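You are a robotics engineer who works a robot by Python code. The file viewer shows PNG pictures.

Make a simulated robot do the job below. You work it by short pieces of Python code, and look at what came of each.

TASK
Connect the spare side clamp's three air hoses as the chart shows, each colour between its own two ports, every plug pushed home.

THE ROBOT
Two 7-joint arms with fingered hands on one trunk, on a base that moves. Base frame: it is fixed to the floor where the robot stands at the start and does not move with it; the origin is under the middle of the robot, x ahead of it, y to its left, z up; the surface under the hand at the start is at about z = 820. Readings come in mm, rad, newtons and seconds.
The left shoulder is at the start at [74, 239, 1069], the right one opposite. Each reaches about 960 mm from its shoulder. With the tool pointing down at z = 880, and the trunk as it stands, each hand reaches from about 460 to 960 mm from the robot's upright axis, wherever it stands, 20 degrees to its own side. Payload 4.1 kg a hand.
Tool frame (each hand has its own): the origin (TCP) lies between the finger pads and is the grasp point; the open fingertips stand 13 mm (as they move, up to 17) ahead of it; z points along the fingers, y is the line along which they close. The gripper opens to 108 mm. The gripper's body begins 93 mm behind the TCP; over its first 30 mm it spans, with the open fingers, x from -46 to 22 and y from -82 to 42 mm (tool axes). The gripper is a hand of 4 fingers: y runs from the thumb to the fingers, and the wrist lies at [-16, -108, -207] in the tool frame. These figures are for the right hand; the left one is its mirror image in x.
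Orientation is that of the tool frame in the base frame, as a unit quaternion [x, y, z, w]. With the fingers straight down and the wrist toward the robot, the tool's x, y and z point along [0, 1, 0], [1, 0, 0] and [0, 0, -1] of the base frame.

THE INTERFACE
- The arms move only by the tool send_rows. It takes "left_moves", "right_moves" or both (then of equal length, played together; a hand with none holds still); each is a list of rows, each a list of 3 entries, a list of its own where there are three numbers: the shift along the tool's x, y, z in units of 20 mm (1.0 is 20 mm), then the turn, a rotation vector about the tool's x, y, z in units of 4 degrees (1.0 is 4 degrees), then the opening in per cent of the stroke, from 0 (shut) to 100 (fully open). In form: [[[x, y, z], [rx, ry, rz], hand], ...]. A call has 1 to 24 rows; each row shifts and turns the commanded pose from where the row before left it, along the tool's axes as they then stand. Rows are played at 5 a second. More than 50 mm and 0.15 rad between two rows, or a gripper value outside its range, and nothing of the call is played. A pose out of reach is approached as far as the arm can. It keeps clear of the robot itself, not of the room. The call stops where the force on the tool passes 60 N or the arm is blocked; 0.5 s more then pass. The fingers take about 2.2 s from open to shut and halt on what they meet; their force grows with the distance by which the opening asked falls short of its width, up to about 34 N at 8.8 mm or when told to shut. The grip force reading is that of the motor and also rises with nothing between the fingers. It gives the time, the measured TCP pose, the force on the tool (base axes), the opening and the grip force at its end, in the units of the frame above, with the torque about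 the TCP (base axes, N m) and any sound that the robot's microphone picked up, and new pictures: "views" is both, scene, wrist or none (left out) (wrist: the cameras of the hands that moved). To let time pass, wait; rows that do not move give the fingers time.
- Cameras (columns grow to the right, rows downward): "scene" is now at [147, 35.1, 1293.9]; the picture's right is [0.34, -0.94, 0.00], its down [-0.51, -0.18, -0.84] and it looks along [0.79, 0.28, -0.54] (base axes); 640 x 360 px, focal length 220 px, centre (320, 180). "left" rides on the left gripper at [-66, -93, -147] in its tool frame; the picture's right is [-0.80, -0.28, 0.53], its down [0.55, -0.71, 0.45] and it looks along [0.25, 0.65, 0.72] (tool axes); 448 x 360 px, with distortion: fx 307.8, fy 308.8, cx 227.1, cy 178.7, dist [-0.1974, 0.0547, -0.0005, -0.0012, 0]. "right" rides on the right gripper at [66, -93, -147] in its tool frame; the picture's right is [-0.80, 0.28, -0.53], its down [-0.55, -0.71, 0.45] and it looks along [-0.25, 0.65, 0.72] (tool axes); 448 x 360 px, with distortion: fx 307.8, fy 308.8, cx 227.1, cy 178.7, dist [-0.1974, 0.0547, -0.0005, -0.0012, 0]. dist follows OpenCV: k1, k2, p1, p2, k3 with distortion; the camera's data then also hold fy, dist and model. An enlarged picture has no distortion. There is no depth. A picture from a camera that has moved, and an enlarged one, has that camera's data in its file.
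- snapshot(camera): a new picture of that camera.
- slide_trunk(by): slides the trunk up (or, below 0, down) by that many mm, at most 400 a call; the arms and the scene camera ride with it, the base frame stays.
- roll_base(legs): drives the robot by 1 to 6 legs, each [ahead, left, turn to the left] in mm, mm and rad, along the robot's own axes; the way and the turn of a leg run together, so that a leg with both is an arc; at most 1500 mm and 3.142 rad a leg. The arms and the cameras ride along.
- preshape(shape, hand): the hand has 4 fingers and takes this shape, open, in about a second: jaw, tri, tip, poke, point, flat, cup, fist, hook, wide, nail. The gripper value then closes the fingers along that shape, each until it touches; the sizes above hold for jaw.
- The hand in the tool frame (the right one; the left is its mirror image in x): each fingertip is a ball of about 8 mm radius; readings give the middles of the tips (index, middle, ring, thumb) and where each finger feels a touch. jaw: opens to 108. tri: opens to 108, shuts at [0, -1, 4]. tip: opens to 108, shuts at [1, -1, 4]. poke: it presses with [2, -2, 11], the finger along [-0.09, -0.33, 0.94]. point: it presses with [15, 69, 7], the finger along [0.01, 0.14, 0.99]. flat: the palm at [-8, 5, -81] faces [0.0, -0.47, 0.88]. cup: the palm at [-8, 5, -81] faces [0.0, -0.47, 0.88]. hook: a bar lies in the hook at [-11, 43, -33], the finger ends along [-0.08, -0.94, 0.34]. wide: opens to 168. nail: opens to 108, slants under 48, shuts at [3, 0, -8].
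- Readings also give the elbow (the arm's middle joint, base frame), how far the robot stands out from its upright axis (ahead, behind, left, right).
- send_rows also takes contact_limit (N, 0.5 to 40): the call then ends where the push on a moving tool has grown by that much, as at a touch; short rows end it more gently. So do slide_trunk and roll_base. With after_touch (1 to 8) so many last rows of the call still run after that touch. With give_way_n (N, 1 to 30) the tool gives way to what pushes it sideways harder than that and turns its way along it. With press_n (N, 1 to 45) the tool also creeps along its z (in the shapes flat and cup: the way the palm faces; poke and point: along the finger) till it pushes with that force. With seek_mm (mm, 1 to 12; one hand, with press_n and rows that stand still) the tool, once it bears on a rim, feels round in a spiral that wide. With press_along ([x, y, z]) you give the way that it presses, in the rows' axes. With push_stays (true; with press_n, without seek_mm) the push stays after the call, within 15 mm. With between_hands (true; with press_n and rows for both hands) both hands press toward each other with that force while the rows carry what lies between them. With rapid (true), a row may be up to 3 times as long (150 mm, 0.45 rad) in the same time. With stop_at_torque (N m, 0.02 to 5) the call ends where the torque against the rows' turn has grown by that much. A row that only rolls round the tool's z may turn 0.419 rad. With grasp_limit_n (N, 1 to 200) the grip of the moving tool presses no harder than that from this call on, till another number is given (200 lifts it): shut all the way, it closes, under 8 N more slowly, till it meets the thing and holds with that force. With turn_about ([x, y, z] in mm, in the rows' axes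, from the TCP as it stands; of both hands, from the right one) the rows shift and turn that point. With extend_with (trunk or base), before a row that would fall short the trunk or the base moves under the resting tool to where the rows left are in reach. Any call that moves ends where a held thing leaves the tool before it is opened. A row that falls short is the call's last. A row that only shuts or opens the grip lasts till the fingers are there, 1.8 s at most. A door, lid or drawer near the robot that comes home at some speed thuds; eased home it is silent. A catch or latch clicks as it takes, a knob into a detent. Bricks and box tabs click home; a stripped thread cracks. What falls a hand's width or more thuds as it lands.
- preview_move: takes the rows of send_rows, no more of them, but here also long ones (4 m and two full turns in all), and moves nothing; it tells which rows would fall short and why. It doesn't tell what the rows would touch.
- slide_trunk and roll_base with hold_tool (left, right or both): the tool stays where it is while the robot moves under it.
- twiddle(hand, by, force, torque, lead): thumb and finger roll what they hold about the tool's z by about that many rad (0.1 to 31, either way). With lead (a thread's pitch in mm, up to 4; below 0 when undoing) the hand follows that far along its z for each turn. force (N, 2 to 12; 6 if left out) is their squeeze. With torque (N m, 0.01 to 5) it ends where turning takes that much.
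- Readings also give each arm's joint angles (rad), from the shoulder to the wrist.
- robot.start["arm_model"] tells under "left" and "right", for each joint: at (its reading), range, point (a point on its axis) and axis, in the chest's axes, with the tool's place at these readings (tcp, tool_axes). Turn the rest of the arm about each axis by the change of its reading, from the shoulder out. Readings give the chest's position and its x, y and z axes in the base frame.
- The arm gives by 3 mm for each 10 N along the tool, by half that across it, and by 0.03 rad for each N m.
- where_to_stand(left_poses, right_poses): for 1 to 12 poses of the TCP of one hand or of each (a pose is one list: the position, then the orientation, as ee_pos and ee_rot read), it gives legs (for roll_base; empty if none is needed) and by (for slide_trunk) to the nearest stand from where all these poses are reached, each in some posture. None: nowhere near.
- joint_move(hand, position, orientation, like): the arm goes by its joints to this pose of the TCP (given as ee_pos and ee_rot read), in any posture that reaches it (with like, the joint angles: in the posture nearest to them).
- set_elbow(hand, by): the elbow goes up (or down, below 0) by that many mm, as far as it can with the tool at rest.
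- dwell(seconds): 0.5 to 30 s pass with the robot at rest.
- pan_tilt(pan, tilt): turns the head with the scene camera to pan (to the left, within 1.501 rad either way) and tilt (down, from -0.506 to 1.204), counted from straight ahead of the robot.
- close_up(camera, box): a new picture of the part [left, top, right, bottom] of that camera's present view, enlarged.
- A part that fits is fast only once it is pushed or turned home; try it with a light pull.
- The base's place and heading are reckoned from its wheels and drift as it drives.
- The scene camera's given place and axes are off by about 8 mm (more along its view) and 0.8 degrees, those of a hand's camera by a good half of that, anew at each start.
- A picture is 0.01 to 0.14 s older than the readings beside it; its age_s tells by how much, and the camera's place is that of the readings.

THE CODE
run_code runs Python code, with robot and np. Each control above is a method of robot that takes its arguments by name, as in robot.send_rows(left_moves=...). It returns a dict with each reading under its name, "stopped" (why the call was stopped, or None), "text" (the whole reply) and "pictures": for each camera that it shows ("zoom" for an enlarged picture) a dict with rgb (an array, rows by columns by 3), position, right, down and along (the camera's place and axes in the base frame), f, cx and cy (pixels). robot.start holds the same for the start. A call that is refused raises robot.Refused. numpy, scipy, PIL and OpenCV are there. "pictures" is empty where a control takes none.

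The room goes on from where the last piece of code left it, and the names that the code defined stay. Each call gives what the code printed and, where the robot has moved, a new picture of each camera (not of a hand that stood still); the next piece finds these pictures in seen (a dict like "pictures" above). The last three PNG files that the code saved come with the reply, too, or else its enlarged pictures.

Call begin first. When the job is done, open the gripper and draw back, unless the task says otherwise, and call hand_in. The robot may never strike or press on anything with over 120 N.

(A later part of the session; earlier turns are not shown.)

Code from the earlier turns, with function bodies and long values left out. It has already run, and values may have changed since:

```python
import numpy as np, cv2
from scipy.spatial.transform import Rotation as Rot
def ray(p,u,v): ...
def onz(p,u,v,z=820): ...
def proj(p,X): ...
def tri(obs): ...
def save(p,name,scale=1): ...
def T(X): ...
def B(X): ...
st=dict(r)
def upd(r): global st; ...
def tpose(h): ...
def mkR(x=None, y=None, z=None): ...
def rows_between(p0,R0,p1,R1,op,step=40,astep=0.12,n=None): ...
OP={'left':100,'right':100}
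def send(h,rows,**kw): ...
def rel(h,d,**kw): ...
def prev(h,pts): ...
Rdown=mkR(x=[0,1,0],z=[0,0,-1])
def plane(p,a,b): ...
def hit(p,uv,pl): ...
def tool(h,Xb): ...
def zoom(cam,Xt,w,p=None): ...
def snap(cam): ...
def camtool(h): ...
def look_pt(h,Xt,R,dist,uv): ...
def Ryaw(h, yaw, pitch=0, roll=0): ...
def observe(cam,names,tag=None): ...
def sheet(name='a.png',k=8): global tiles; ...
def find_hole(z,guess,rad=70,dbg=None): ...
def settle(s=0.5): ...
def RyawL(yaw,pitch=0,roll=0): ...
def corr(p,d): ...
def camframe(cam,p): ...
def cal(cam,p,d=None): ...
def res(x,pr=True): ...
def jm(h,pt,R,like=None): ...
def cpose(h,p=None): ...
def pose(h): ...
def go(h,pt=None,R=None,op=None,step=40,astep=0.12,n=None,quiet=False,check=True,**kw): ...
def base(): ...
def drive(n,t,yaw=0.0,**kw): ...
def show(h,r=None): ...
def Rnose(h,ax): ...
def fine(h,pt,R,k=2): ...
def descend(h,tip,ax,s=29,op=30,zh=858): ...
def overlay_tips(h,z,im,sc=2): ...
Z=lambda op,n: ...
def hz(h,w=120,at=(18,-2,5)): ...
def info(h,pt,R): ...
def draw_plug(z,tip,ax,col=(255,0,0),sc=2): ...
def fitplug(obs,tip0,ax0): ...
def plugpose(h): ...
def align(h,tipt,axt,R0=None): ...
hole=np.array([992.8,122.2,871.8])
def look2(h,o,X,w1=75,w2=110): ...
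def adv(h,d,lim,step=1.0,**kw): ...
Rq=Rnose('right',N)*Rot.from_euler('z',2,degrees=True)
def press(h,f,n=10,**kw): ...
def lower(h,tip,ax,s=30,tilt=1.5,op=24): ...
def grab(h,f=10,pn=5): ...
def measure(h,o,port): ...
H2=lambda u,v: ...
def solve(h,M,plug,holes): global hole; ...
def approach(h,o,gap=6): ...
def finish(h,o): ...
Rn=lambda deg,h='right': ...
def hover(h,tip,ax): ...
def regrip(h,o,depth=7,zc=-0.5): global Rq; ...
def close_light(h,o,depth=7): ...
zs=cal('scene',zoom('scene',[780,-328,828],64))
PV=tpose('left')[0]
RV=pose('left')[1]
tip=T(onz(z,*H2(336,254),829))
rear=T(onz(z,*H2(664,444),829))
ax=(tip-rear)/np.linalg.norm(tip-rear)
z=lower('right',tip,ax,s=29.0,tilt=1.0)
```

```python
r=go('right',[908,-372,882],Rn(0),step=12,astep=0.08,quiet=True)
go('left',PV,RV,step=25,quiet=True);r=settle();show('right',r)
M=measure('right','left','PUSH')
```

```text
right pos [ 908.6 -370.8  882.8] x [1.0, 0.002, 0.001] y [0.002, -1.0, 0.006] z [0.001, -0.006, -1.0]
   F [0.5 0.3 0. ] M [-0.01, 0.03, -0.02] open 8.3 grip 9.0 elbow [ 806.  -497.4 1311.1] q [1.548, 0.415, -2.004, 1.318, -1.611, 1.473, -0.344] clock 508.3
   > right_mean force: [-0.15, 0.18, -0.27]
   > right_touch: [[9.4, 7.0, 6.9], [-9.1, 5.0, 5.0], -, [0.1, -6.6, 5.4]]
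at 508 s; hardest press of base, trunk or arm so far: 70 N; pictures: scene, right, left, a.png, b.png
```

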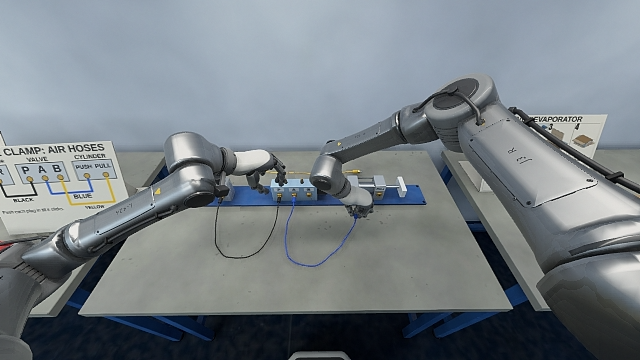

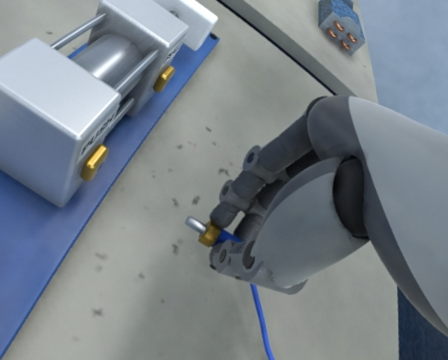

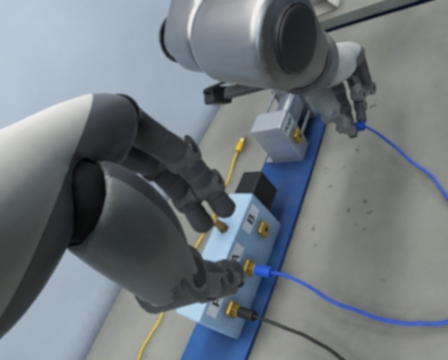

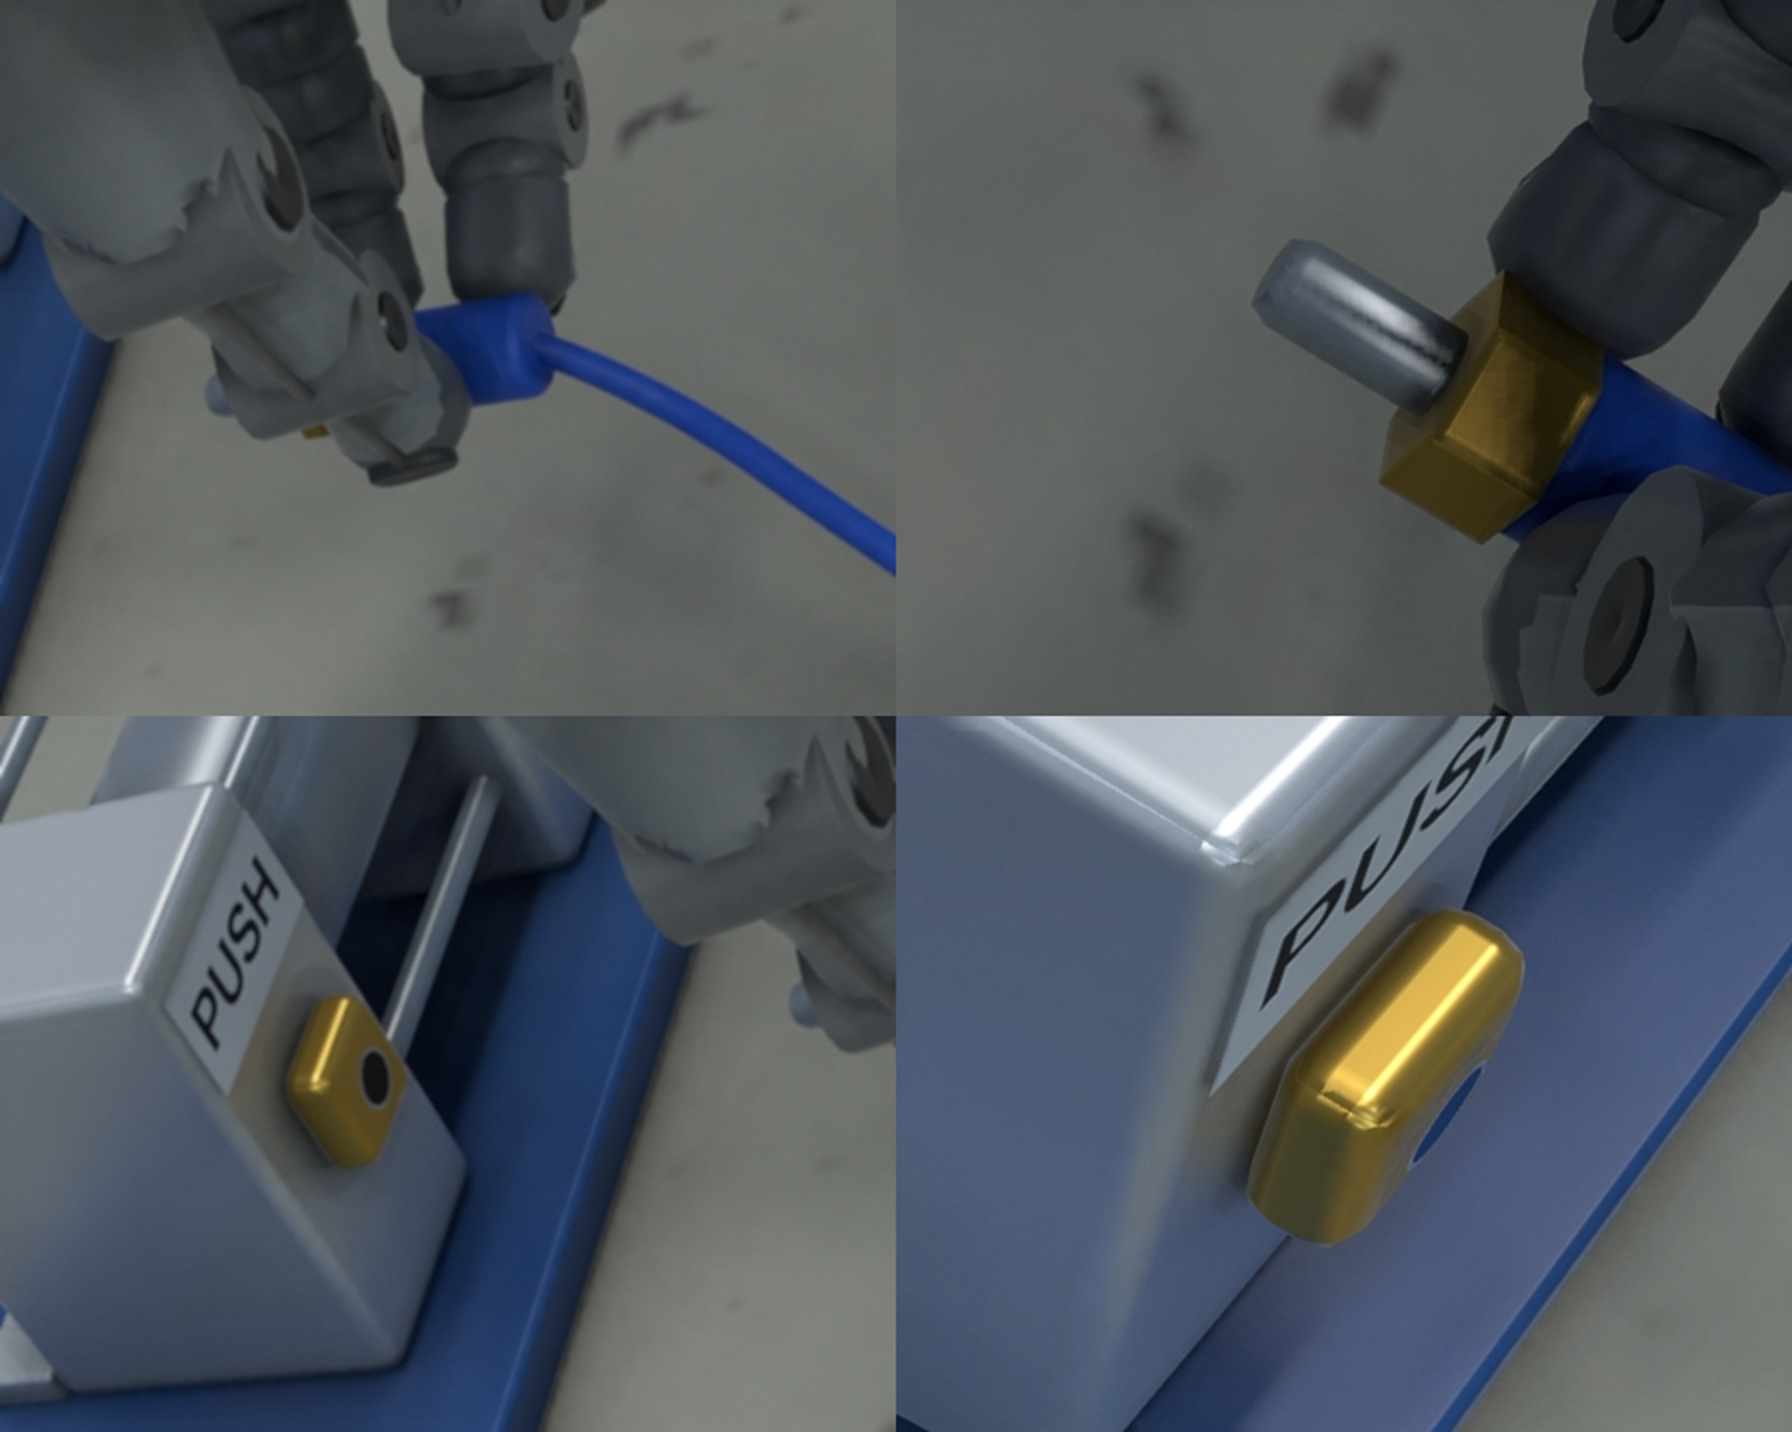

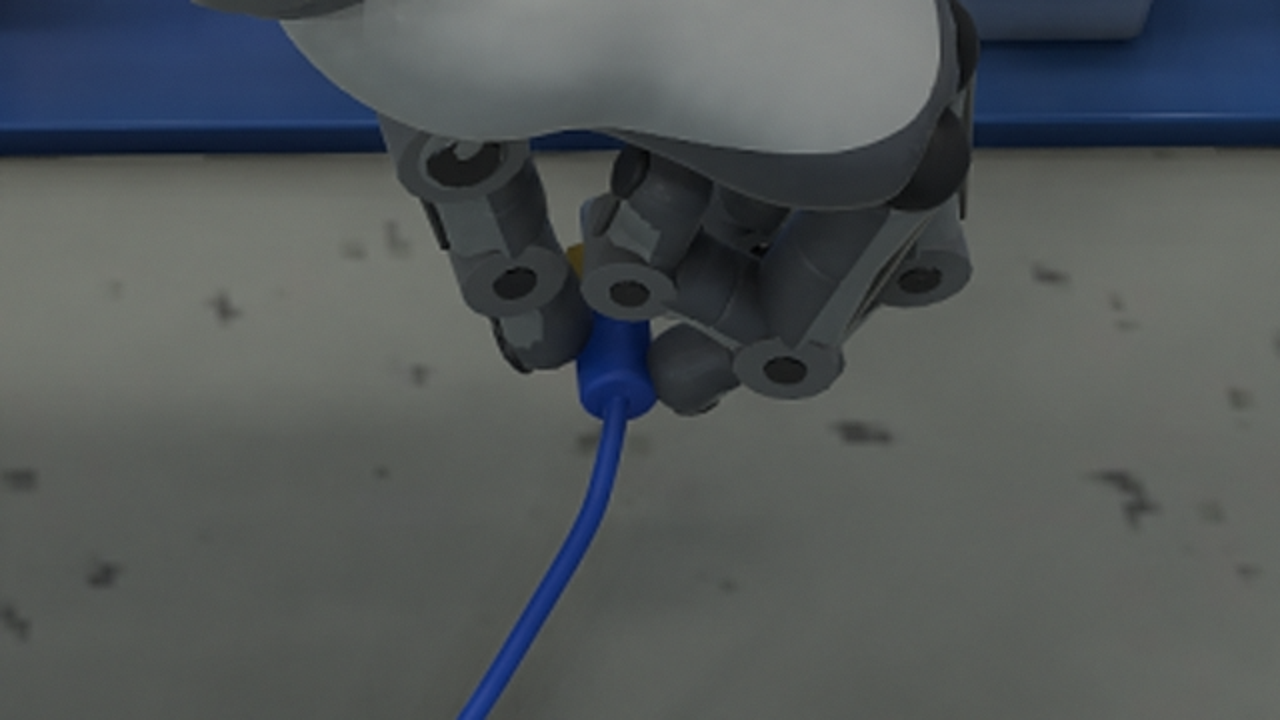

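```python
solve('right',M,[('o',0,(213,396)),('o',42,(536,344)),('h',0,(381,273)),('h',12,(543,372)),('s',0,(598,206)),('s',42,(619,400))],[('op',(375,362)),('hp',(551,399))])
N=np.array([1,0.009,0])
a,b=approach('right','left')
```

```text
hole [ 998.  -371.8  873. ] [1. 1.] [array([ 998.7, -374.1,  872. ]), array([ 998.6, -371.4,  872. ])]
tip [ 937.  -372.1  874.9] tool [28.5  1.3  7.9] [0.999, 0.019, 0.044] res [-0.   0.2  0.6 -0.2  0.3  0.6 -0.4  0.2 -0.7 -0.6  0.1  0.1 -0.1 -0.  -0.  -0. ]
err [ 0.7 -0.8 -0.4]
right pos [ 962.8 -372.1  879. ] x [0.999, 0.028, 0.046] y [0.028, -1.0, 0.001] z [0.046, 0.001, -0.999]
   F [ 0.2 -0.2  0. ] M [0.02, -0.01, 0.0] open 7.1 grip 8.9 elbow [ 805.9 -486.9 1301.2] q [1.531, 0.379, -1.998, 1.141, -1.641, 1.442, -0.468] clock 514.0
   > right_touch: [[9.9, 7.0, 8.0], [-8.7, 4.5, 4.8], -, [-0.4, -7.4, 5.7]]
   > right joints allow a turn about the tool's z of: [3.665, -3.665]
   tip-hole [-6.3 -0.7 -0.7] ax [1.0, 0.009, 0.001]
at 514 s; hardest press of base, trunk or arm so far: 70 N; pictures: scene, right, a.png
```

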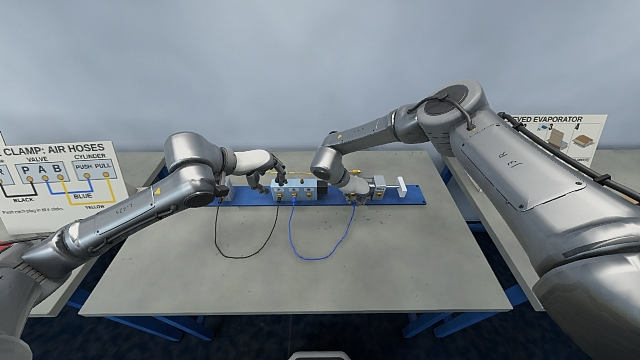

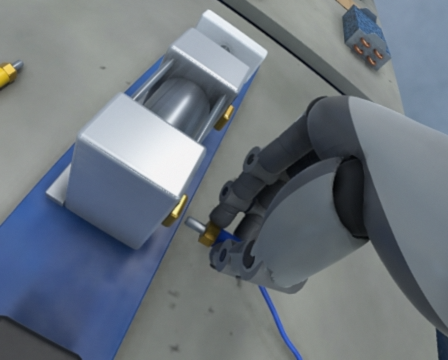

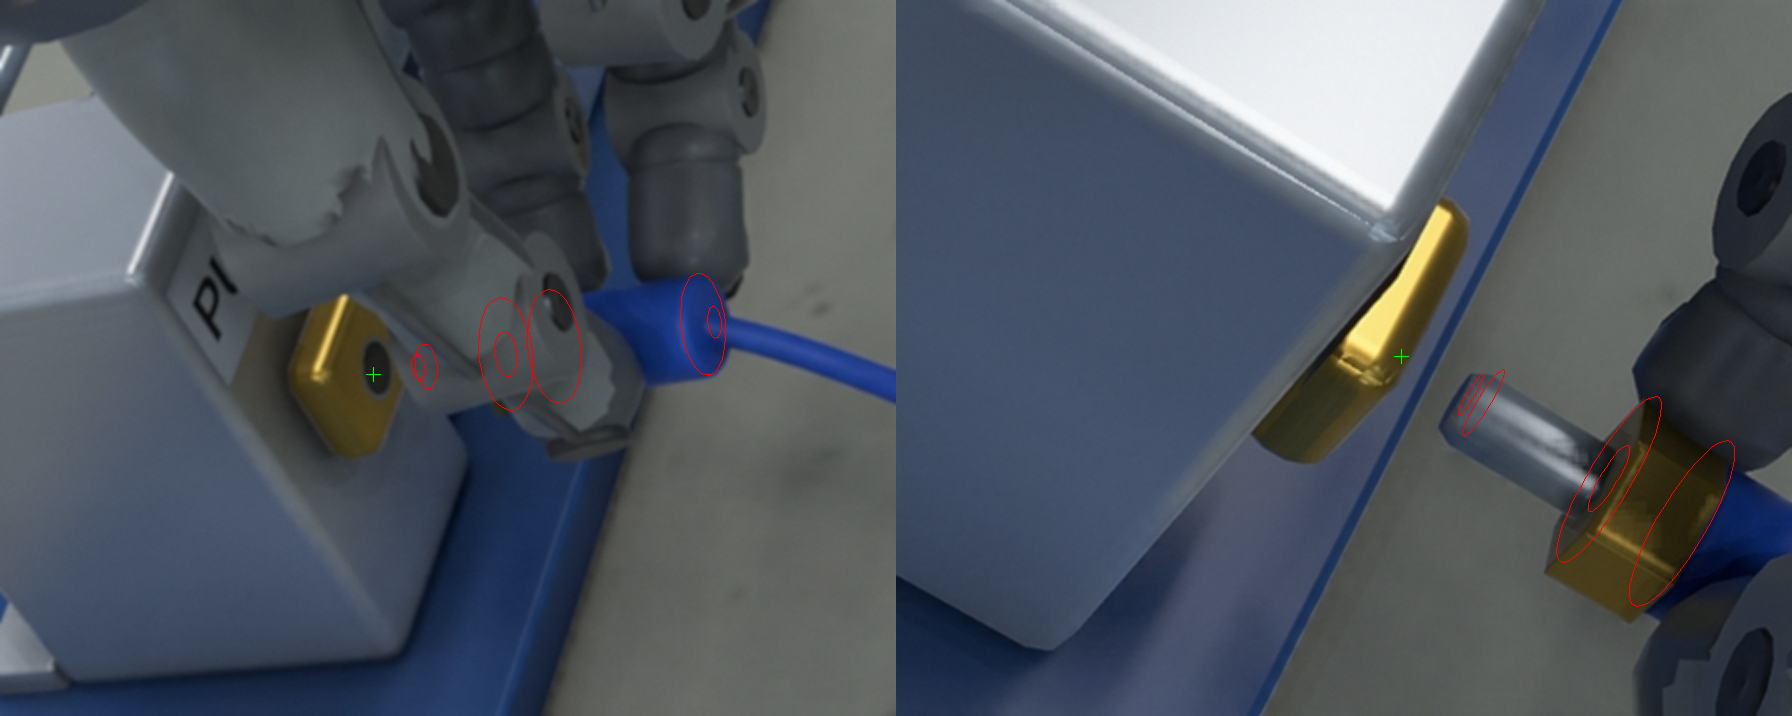

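```python
r=adv('right',N*16,4)
a,b=look2('right','left',hole)
```

```text
right pos [ 972.6 -371.4  880.5] x [0.999, 0.026, 0.045] y [0.026, -1.0, 0.0] z [0.045, 0.001, -0.999]
   F [-1.4 -0.8  0.6] M [-0.03, 0.06, -0.01] open 7.5 grip 9.0 elbow [ 804.6 -485.5 1299. ] q [1.529, 0.37, -1.995, 1.1, -1.637, 1.443, -0.503] clock 517.3
   STOPPED stopped in row 14 (right hand): the force on the tool changed by as much as was asked; the commanded pose now 
   > right_touch: [[9.8, 5.8, 6.9], [-8.6, 4.9, 5.5], -, [-0.4, -6.7, 5.1]]
   > right joints allow a turn about the tool's z of: [3.665, -3.665]
   tip-hole [ 3.4 -0.1  0.8] ax [1.0, 0.007, 0.001]
at 517 s; hardest press of base, trunk or arm so far: 70 N; pictures: scene, right, a.png
```

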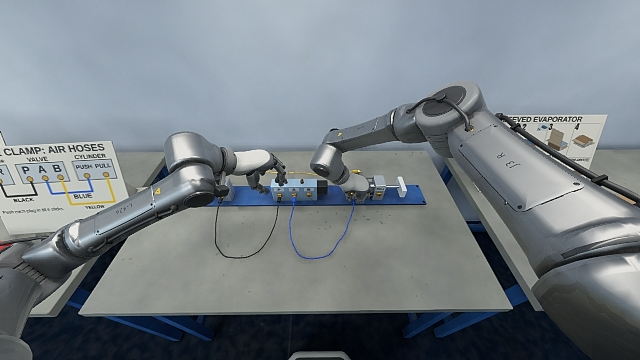

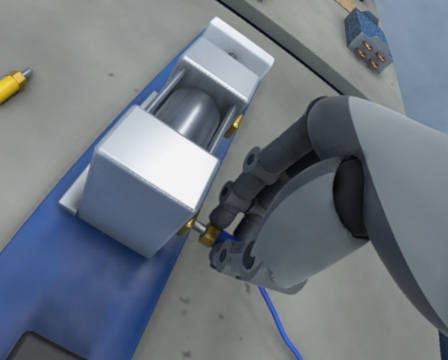

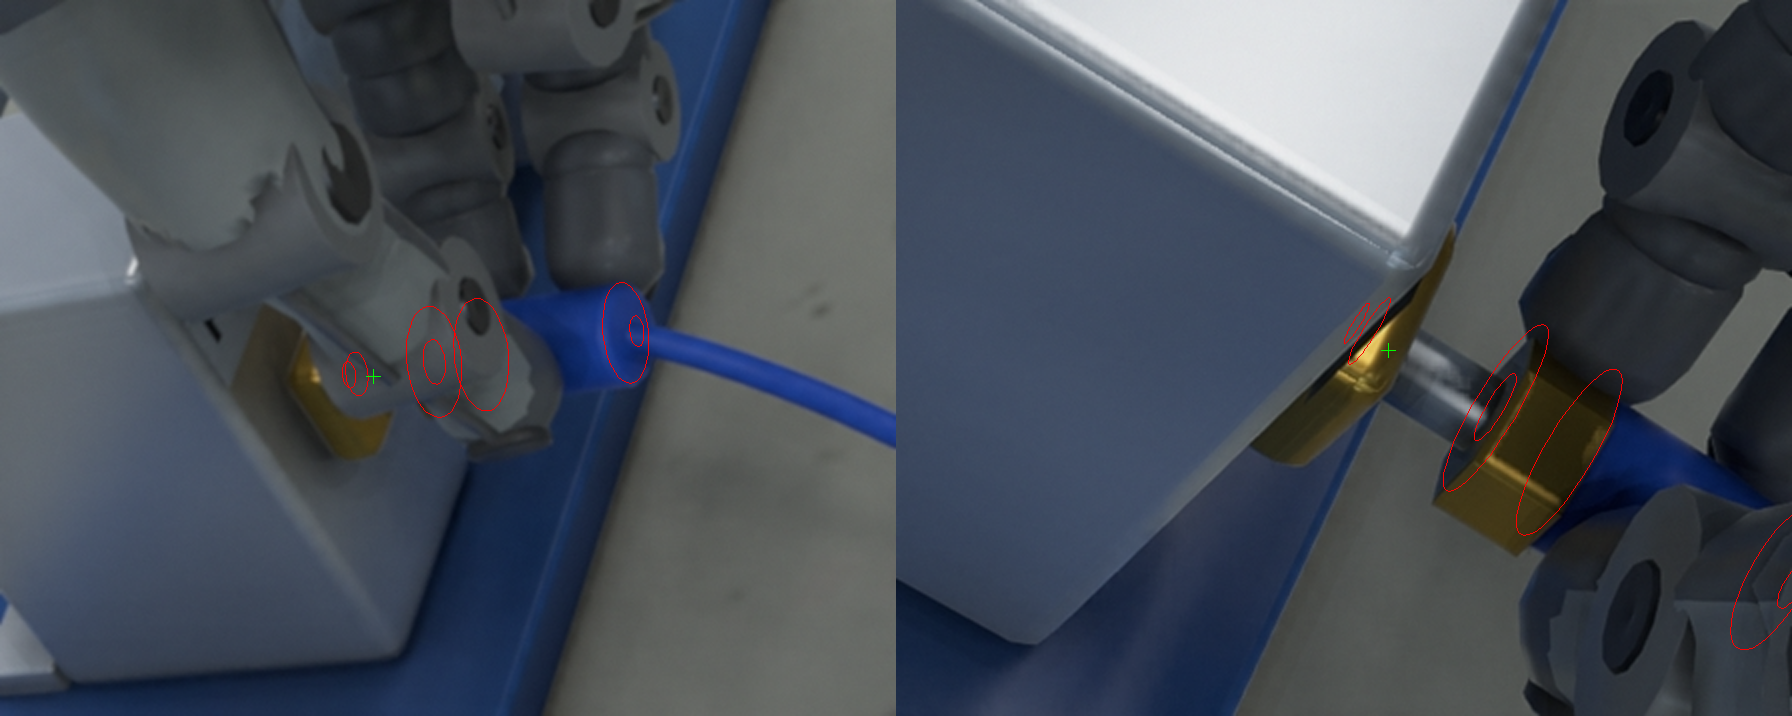

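```python
r=adv('right',N*8+[0,0,-0.7],7)
a,b=look2('right','left',hole)
```

```text
right pos [ 979.8 -371.5  881. ] x [0.999, 0.027, 0.044] y [0.027, -1.0, 0.0] z [0.044, 0.001, -0.999]
   F [-3.  -1.2  2. ] M [-0.0, 0.04, 0.01] open 7.2 grip 5.2 elbow [ 808.1 -483.3 1293.1] q [1.524, 0.363, -1.993, 1.063, -1.635, 1.443, -0.531] clock 519.6
   > right_touch: [[10.1, 6.0, 6.4], [-7.8, 3.7, 8.4], -, [0.0, -6.2, 6.7]]
   > right joints allow a turn about the tool's z of: [3.665, -3.665]
   tip-hole [10.6 -0.1  1.3] ax [1.0, 0.009, -0.0]
at 520 s; hardest press of base, trunk or arm so far: 70 N; pictures: scene, right, a.png
```

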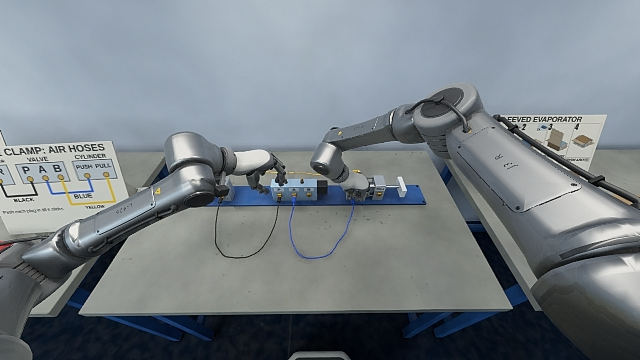

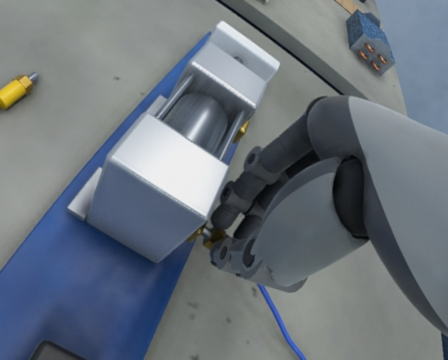

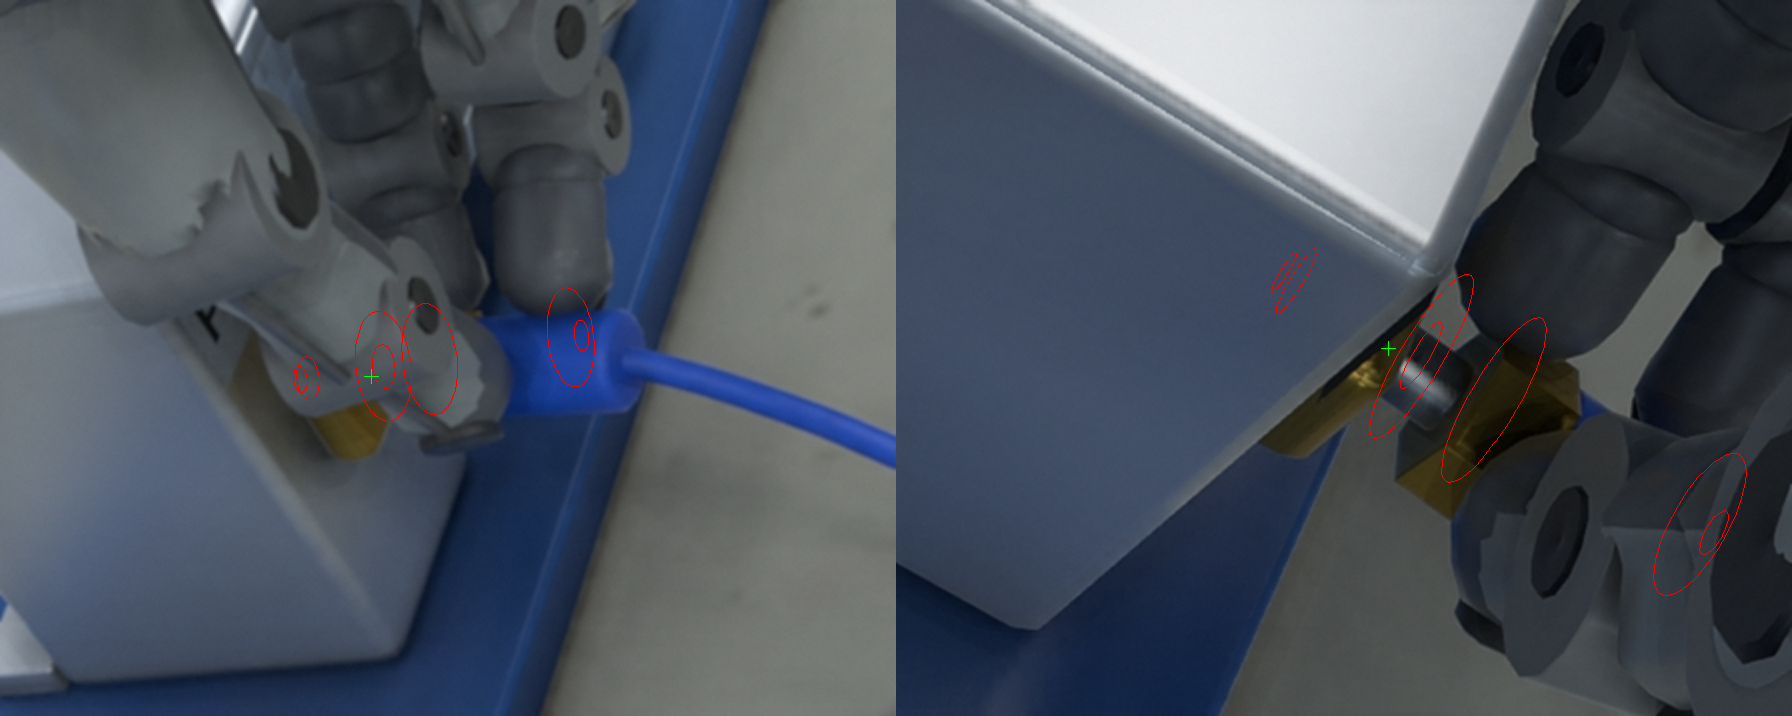

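```python
adv('right',-N*1.5,None,step=2)
r=send('right',Z(20,2));OP['right']=20;settle(1.0)
hole=np.array([998.4,-372.2,871.8])
a=cal('left',zoom('left',hole-N*12,75));b=cal('right',zoom('right',hole-N*12,110))
save(np.hstack([draw_plug(a,hole+N*6,N),draw_plug(b,hole+N*6,N)]),'a.png')
```

```text
right pos [ 979.6 -371.5  880.9] x [0.999, 0.027, 0.045] y [0.027, -1.0, 0.001] z [0.045, 0.001, -0.999]
   F [-3.1 -0.2  2.1] M [-0.03, -0.03, -0.01] open 7.9 grip 5.3 elbow [ 808.1 -483.3 1293.1] q [1.524, 0.363, -1.993, 1.068, -1.635, 1.443, -0.527] clock 520.3
   > right_touch: [[10.2, 5.5, 6.8], [-8.4, 4.1, 8.1], -, [0.6, -5.5, 6.7]]
   > right joints allow a turn about the tool's z of: [3.665, -3.665]
   tip-hole [10.5 -0.1  1.3] ax [1.0, 0.009, 0.001]
at 523 s; hardest press of base, trunk or arm so far: 70 N; pictures: scene, right, a.png
```

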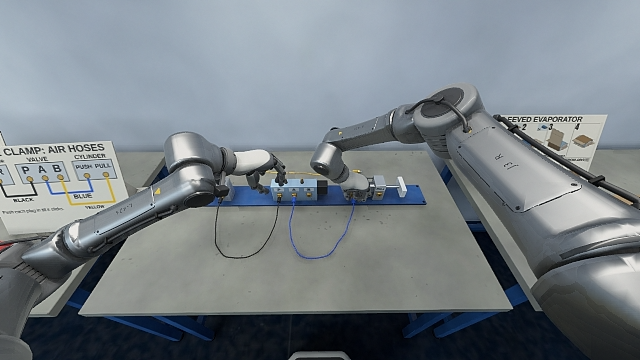

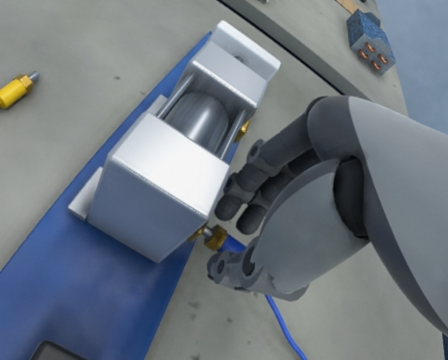

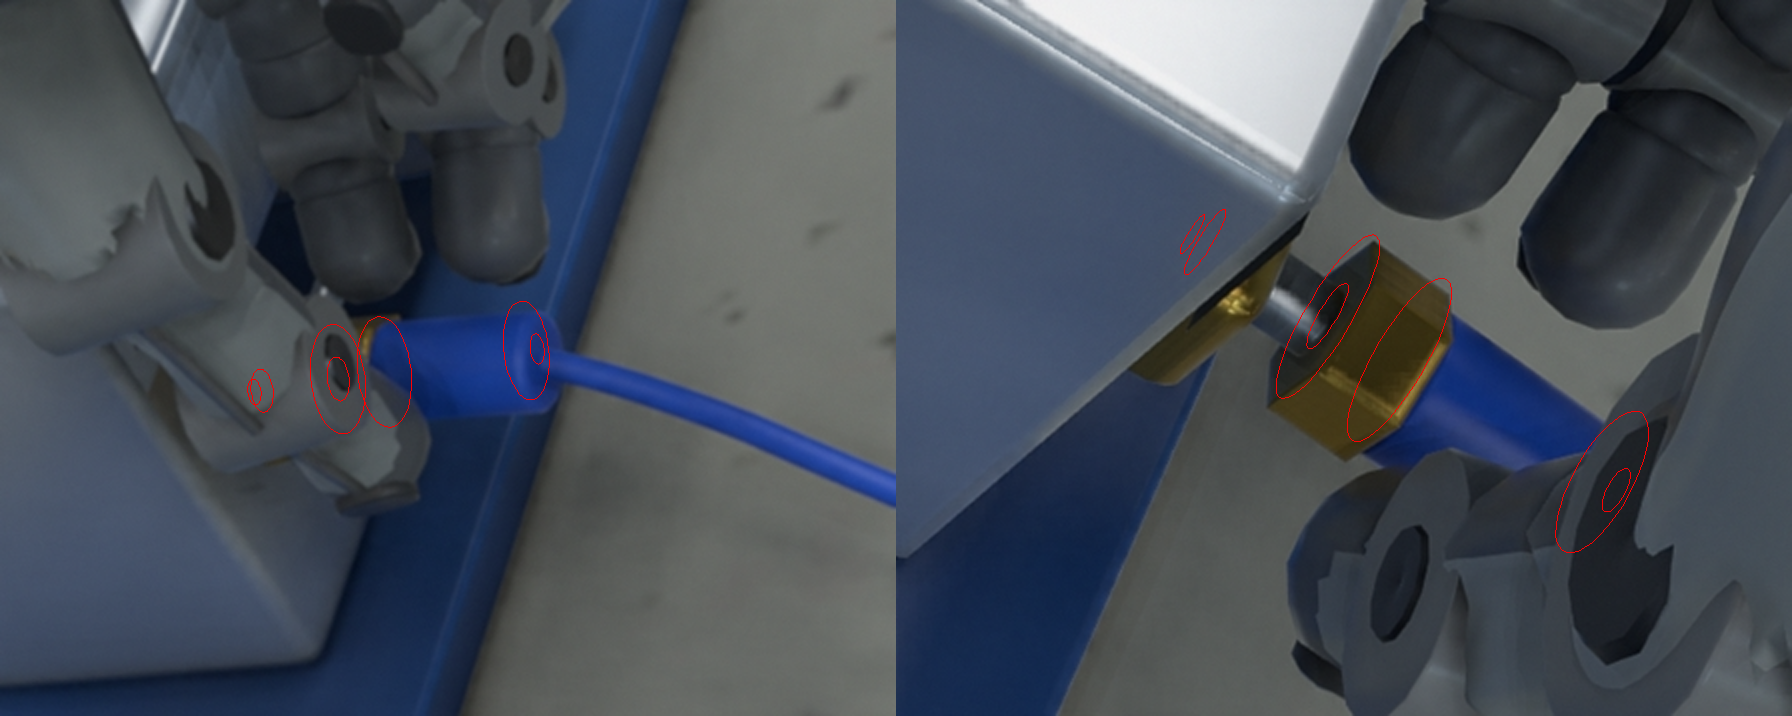

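```python
def regrip2(h,o,depth=7,zc=-0.5):
    global Rq
    s=1 if h=='right' else -1
    Rq=Rnose(h,N)*Rot.from_euler('z',1.2*s,degrees=True)
    pt=hole+N*(depth-30.5)+np.array([0,-0.5*s,zc])
    go(h,pt,Rq,step=2,astep=0.03,contact_limit=3,quiet=True);settle()
    e=(tpose(h)[0]+T(st[h+'_ee_pos']))/2-pt;print('err',e)
    if np.linalg.norm(e)>1.8: adv(h,-e*0.7,3,step=2)
    return close_light(h,o,depth)
a,b=regrip2('right','left',5.5,-0.8)
```

```text
err [ 0.3  0.  -1.3]
right pos [ 973.3 -372.6  870. ] x [1.0, -0.006, 0.001] y [-0.006, -1.0, -0.001] z [0.001, 0.001, -1.0]
   F [-1.4  1.  -0.5] M [-0.01, -0.02, 0.01] open 7.5 grip 12.6 elbow [ 804.6 -478.  1283.9] q [1.497, 0.351, -1.986, 1.021, -1.606, 1.464, -0.555] clock 527.3
   > right_mean force: [-0.85, 0.33, 0.1]
   > right_touch: [[9.9, 6.9, 0.6], [-9.9, 5.5, 1.8], -, [0.2, -7.4, 2.1]]
   > right joints allow a turn about the tool's z of: [3.665, -3.665]
[[10.7, 10.2, 5.3], [-10.1, 11.0, 4.3], [-27.2, -4.3, -70.4], [-0.2, -13.1, 2.9]]
(array([30.6, -0.7, -1.8]), array([ 1., -0.,  0.]))
at 527 s; hardest press of base, trunk or arm so far: 70 N; pictures: scene, right, a.png
```

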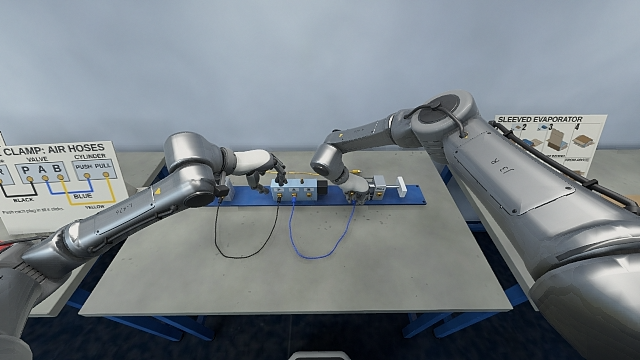

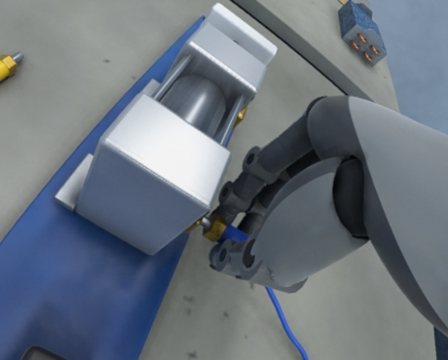

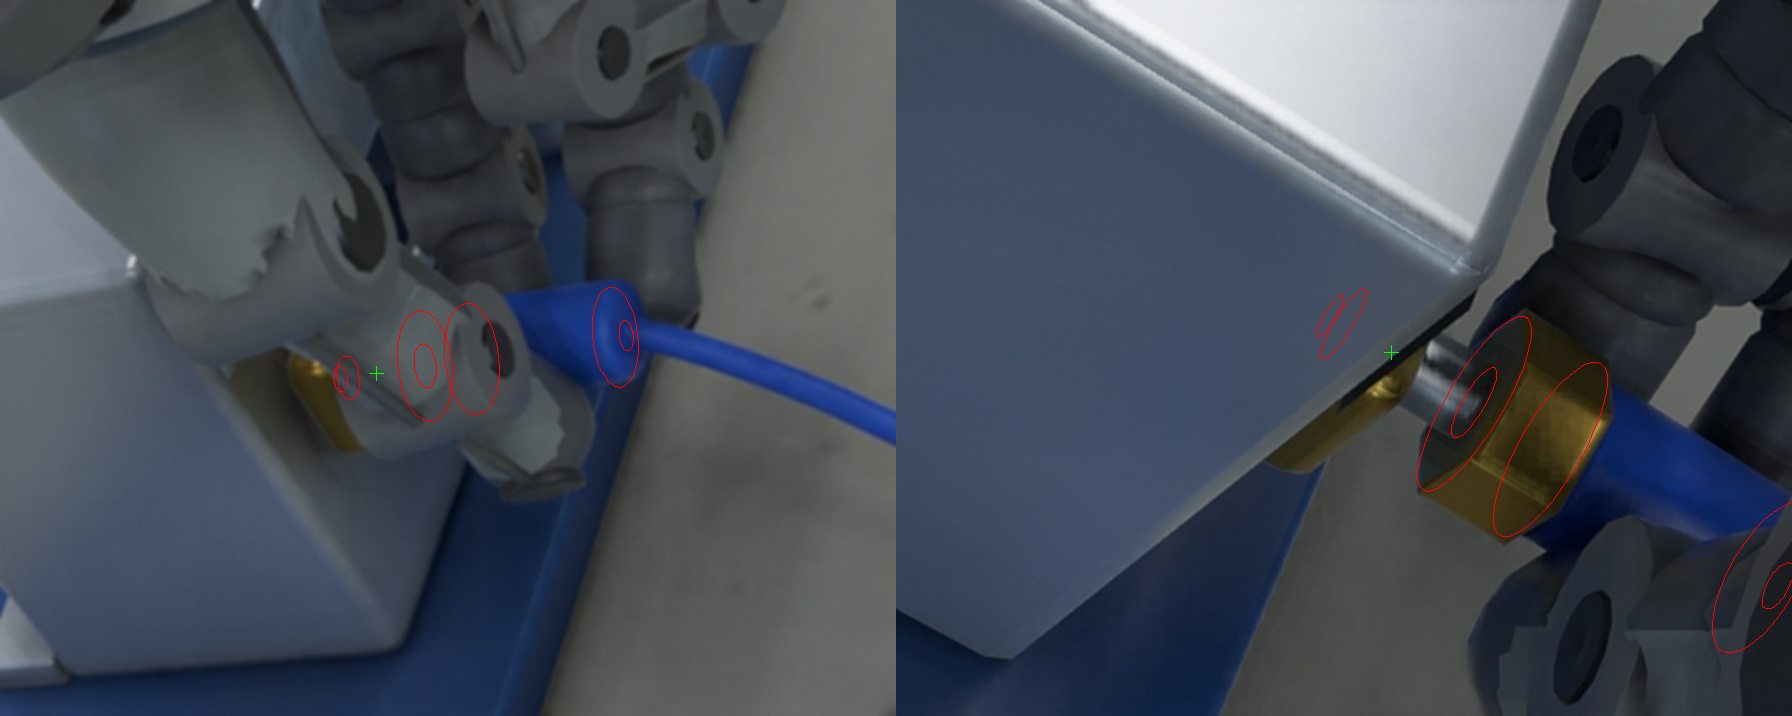

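```python
r=send('right',Z(0,3),grasp_limit_n=25);show('right',r)
r=adv('right',N*15.5,28)
a,b=look2('right','left',hole)
```

```text
right pos [ 974.3 -372.7  870.4] x [1.0, -0.012, -0.001] y [-0.012, -1.0, 0.002] z [-0.001, -0.002, -1.0]
   F [-1.5  1.6 -0.5] M [-0.01, 0.05, 0.01] open 5.4 grip 24.6 elbow [ 804.6 -478.  1283.9] q [1.496, 0.351, -1.984, 1.018, -1.6, 1.47, -0.557] clock 528.4
   > right_mean force: [-1.98, 0.18, 0.19]
   > right_touch: [[10.1, 6.0, 1.1], [-8.1, 6.1, 2.1], -, [0.7, -7.0, 1.7]]
   > right joints allow a turn about the tool's z of: [3.665, -3.665]
right pos [ 983.6 -373.3  869.7] x [1.0, -0.01, -0.009] y [-0.01, -1.0, 0.002] z [-0.009, -0.001, -1.0]
   F [-20.3   0.1   0. ] M [-0.02, 0.01, -0.02] open 4.8 grip 25.6 elbow [ 804.1 -472.1 1277.2] q [1.484, 0.326, -1.981, 0.942, -1.595, 1.473, -0.611] clock 532.1
   > right_touch: [[8.9, 4.9, 1.7], [-6.8, 5.5, 1.7], -, [0.9, -6.6, 1.3]]
   > right joints allow a turn about the tool's z of: [1.047, -3.665]
   > heard: snap
   tip-hole [15.8 -0.7 -0.6] ax [1.0, 0.004, -0.01]
at 532 s; hardest press of base, trunk or arm so far: 70 N; pictures: scene, right, a.png
```

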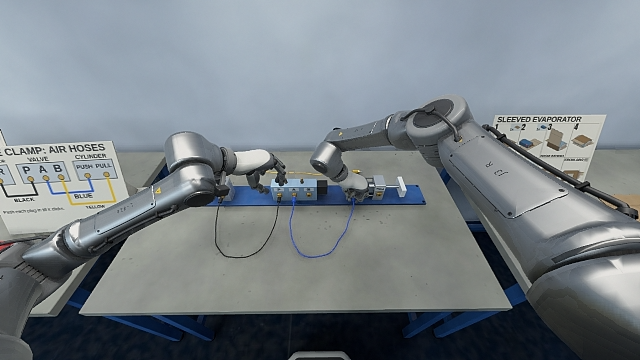

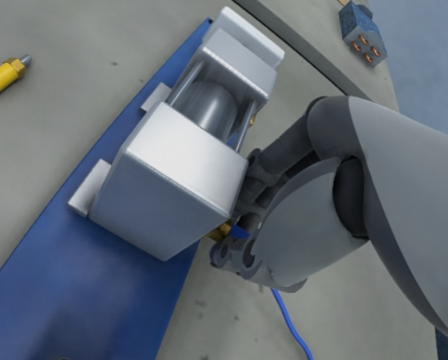

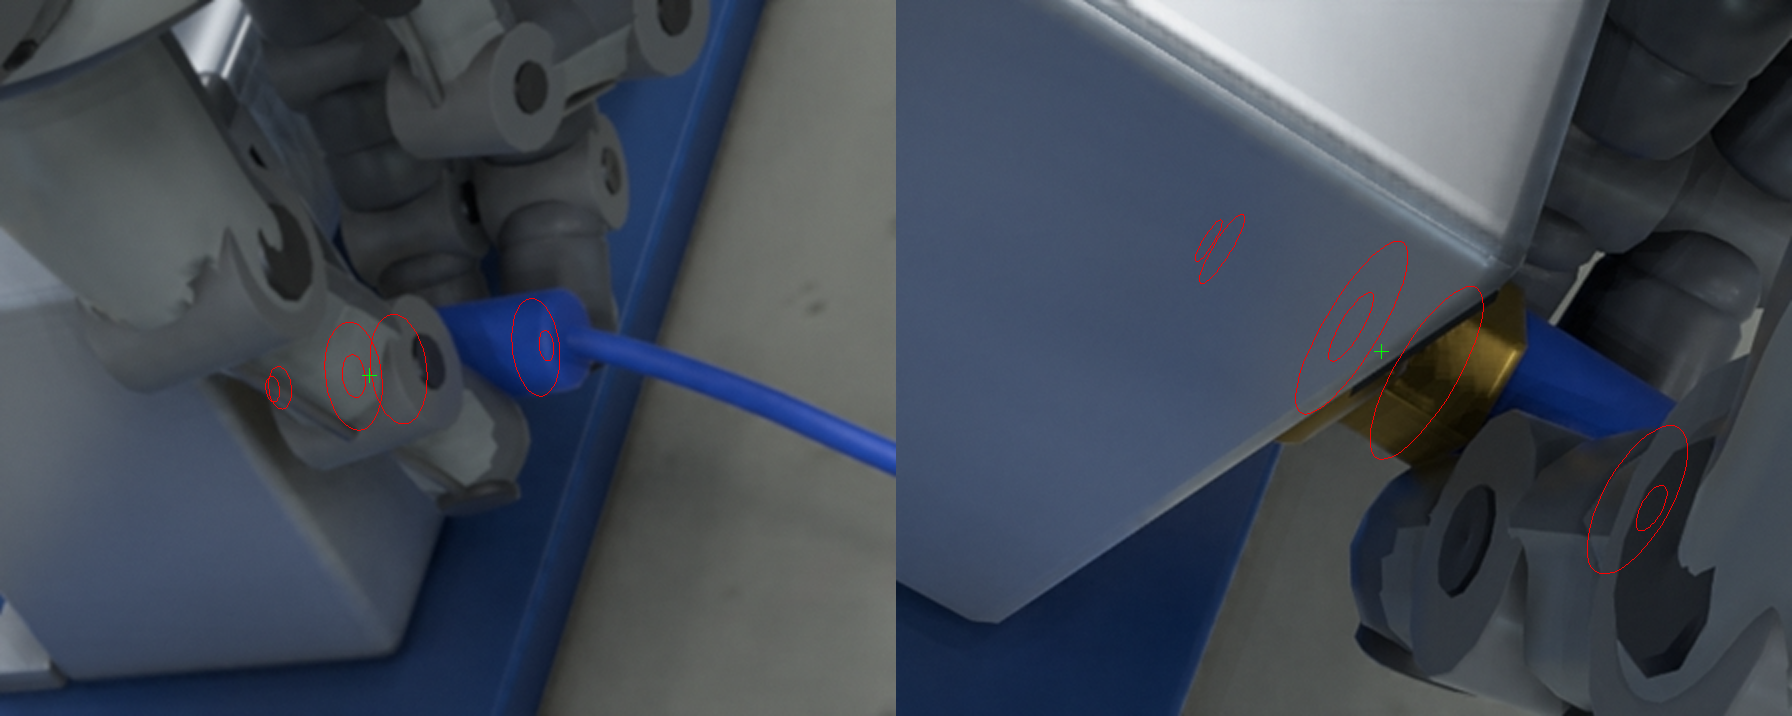

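```python
finish('right','left')
```

```text
right pos [ 981.2 -370.8  868.4] x [1.0, -0.014, 0.001] y [-0.014, -1.0, 0.001] z [0.001, -0.001, -1.0]
   F [-2.4  1.8  0.4] M [-0.06, 0.0, -0.01] open 4.7 grip 24.9 elbow [ 804.6 -472.5 1280.4] q [1.489, 0.335, -1.983, 0.972, -1.6, 1.47, -0.585] clock 533.8
   > right_touch: [[9.0, 4.7, 2.1], [-7.1, 5.9, 0.1], -, [0.9, -6.1, -0.1]]
   > right joints allow a turn about the tool's z of: [1.222, -3.665]
   tip-hole [13.4  1.6 -1.6] ax [1.0, 0.001, 0.0]
right pos [ 981.  -372.3  869.4] x [1.0, -0.013, 0.001] y [-0.013, -1.0, 0.001] z [0.001, -0.001, -1.0]
   F [ 3.8  3.1 -0.3] M [0.0, 0.06, 0.02] open 4.6 grip 25.4 elbow [ 805.6 -477.8 1280.4] q [1.492, 0.342, -1.983, 0.984, -1.602, 1.468, -0.576] clock 534.9
   > right_touch: [[8.7, 5.3, 1.9], [-7.0, 6.6, 0.4], -, [1.1, -6.8, 0.1]]
   > right joints allow a turn about the tool's z of: [1.396, -3.665]
   tip-hole [13.2  0.1 -0.6] ax [1.0, 0.001, -0.0]
pull [3.2 3.2 0. ]
right pos [ 980.4 -372.6  869.2] x [1.0, -0.013, 0.001] y [-0.013, -1.0, -0.001] z [0.001, 0.001, -1.0]
   F [ 6.9  3.4 -0.2] M [-0.0, 0.07, 0.02] open 4.5 grip 25.2 elbow [ 804.5 -477.9 1281.7] q [1.494, 0.346, -1.983, 0.995, -1.604, 1.468, -0.571] clock 536.8
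   > right_touch: [[9.3, 5.6, 2.0], [-7.1, 6.5, -0.3], -, [0.5, -6.3, 0.1]]
   > right joints allow a turn about the tool's z of: [3.665, -3.665]
   tip-hole [12.6 -0.1 -0.8] ax [1.0, 0.002, -0.0]
pull [ 6.8  3.6 -0.1]
right pos [ 980.6 -372.4  869.3] x [1.0, -0.013, -0.001] y [-0.013, -1.0, -0.001] z [-0.001, 0.001, -1.0]
   F [ 2.3  2.3 -0.3] M [-0.02, -0.0, 0.01] open 4.5 grip 25.2 elbow [ 803.4 -476.2 1279.4] q [1.492, 0.342, -1.981, 0.986, -1.602, 1.47, -0.576] clock 538.7
   > right_touch: [[9.3, 5.4, 2.4], [-6.9, 5.7, -0.3], -, [0.6, -6.0, -0.8]]
   > right joints allow a turn about the tool's z of: [1.222, -3.665]
   tip-hole [12.9  0.  -0.8] ax [1.0, 0.001, -0.002]
at 544 s; hardest press of base, trunk or arm so far: 70 N; pictures: scene, right, a.png
```

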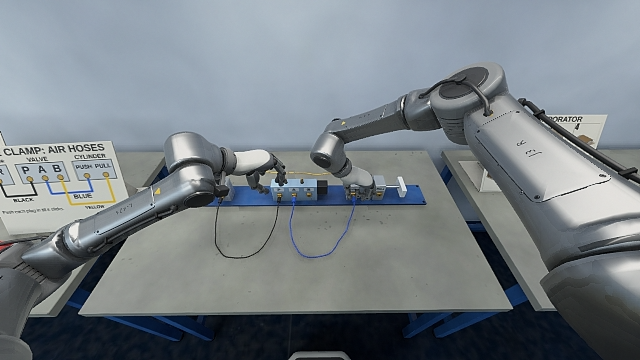

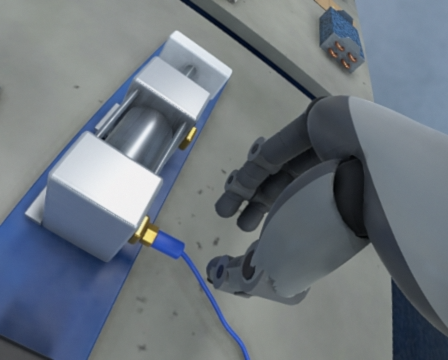

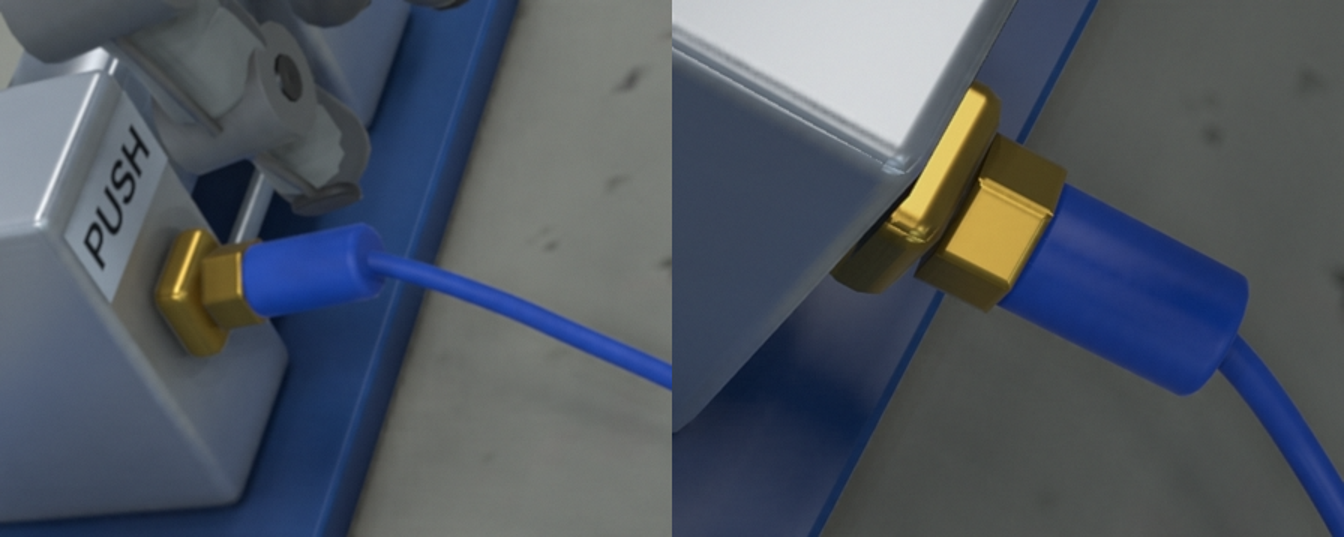

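```python
go('right',[900,-450,1060],Rn(45),step=25,quiet=True)
go('right',[900,-520,1060],Rdown,step=25)
go('left',[900,30,1080],Rdown,step=25)
r=drive(395,-135);settle()
show('left');show('right')
Sx=cal('scene',snap('scene'))
```

```text
right pos [ 899.2 -519.8 1061.7] x [0.002, 1.0, -0.007] y [1.0, -0.002, 0.003] z [0.003, -0.007, -1.0]
   F [0.4 0.  0.8] M [-0.01, 0.01, -0.01] open 26.0 grip 0.1 elbow [ 651.4 -744.2 1489.4] q [1.93, 1.279, -2.166, 2.075, -2.175, 0.742, -1.628] clock 548.5
   > right joints allow a turn about the tool's z of: [5.585, -0.349]
left pos [ 899.3   31.9 1078.6] x [-0.003, 1.0, 0.0] y [1.0, 0.003, -0.001] z [-0.001, 0.0, -1.0]
   F [-0.1 -1.1 -0.2] M [0.01, 0.03, 0.0] open 26.6 grip 0.0 elbow [ 593.5  291.6 1149.2] q [0.565, 1.016, -0.527, 2.361, 0.709, -1.628, 1.063] clock 551.2
   > left joints allow a turn about the tool's z of: [4.189, -1.571]
base [394.539, -140.269, 0.007] None chest [ 399.3 -138.2 1300.9]
left pos [ 961.6  140.8 1078.4] x [-0.002, 1.0, 0.001] y [1.0, 0.002, -0.001] z [-0.001, 0.001, -1.0]
   F [-1.   0.8 -1. ] M [-0.0, -0.01, 0.01] open 26.6 grip 0.1 elbow [ 655.5  402.5 1146.2] q [0.565, 1.016, -0.527, 2.361, 0.709, -1.628, 1.063] clock 553.6
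right pos [ 962.7 -411.1 1060.7] x [-0.0, 1.0, -0.004] y [1.0, 0.0, -0.002] z [-0.002, -0.004, -1.0]
   F [0.1 0.2 0.5] M [-0.01, 0.0, 0.02] open 26.0 grip 0.1 elbow [ 711.4 -637.9 1490. ] q [1.957, 1.286, -2.18, 2.07, -2.136, 0.731, -1.66] clock 553.6
at 554 s; hardest press of base, trunk or arm so far: 70 N; pictures: scene, right, left
```

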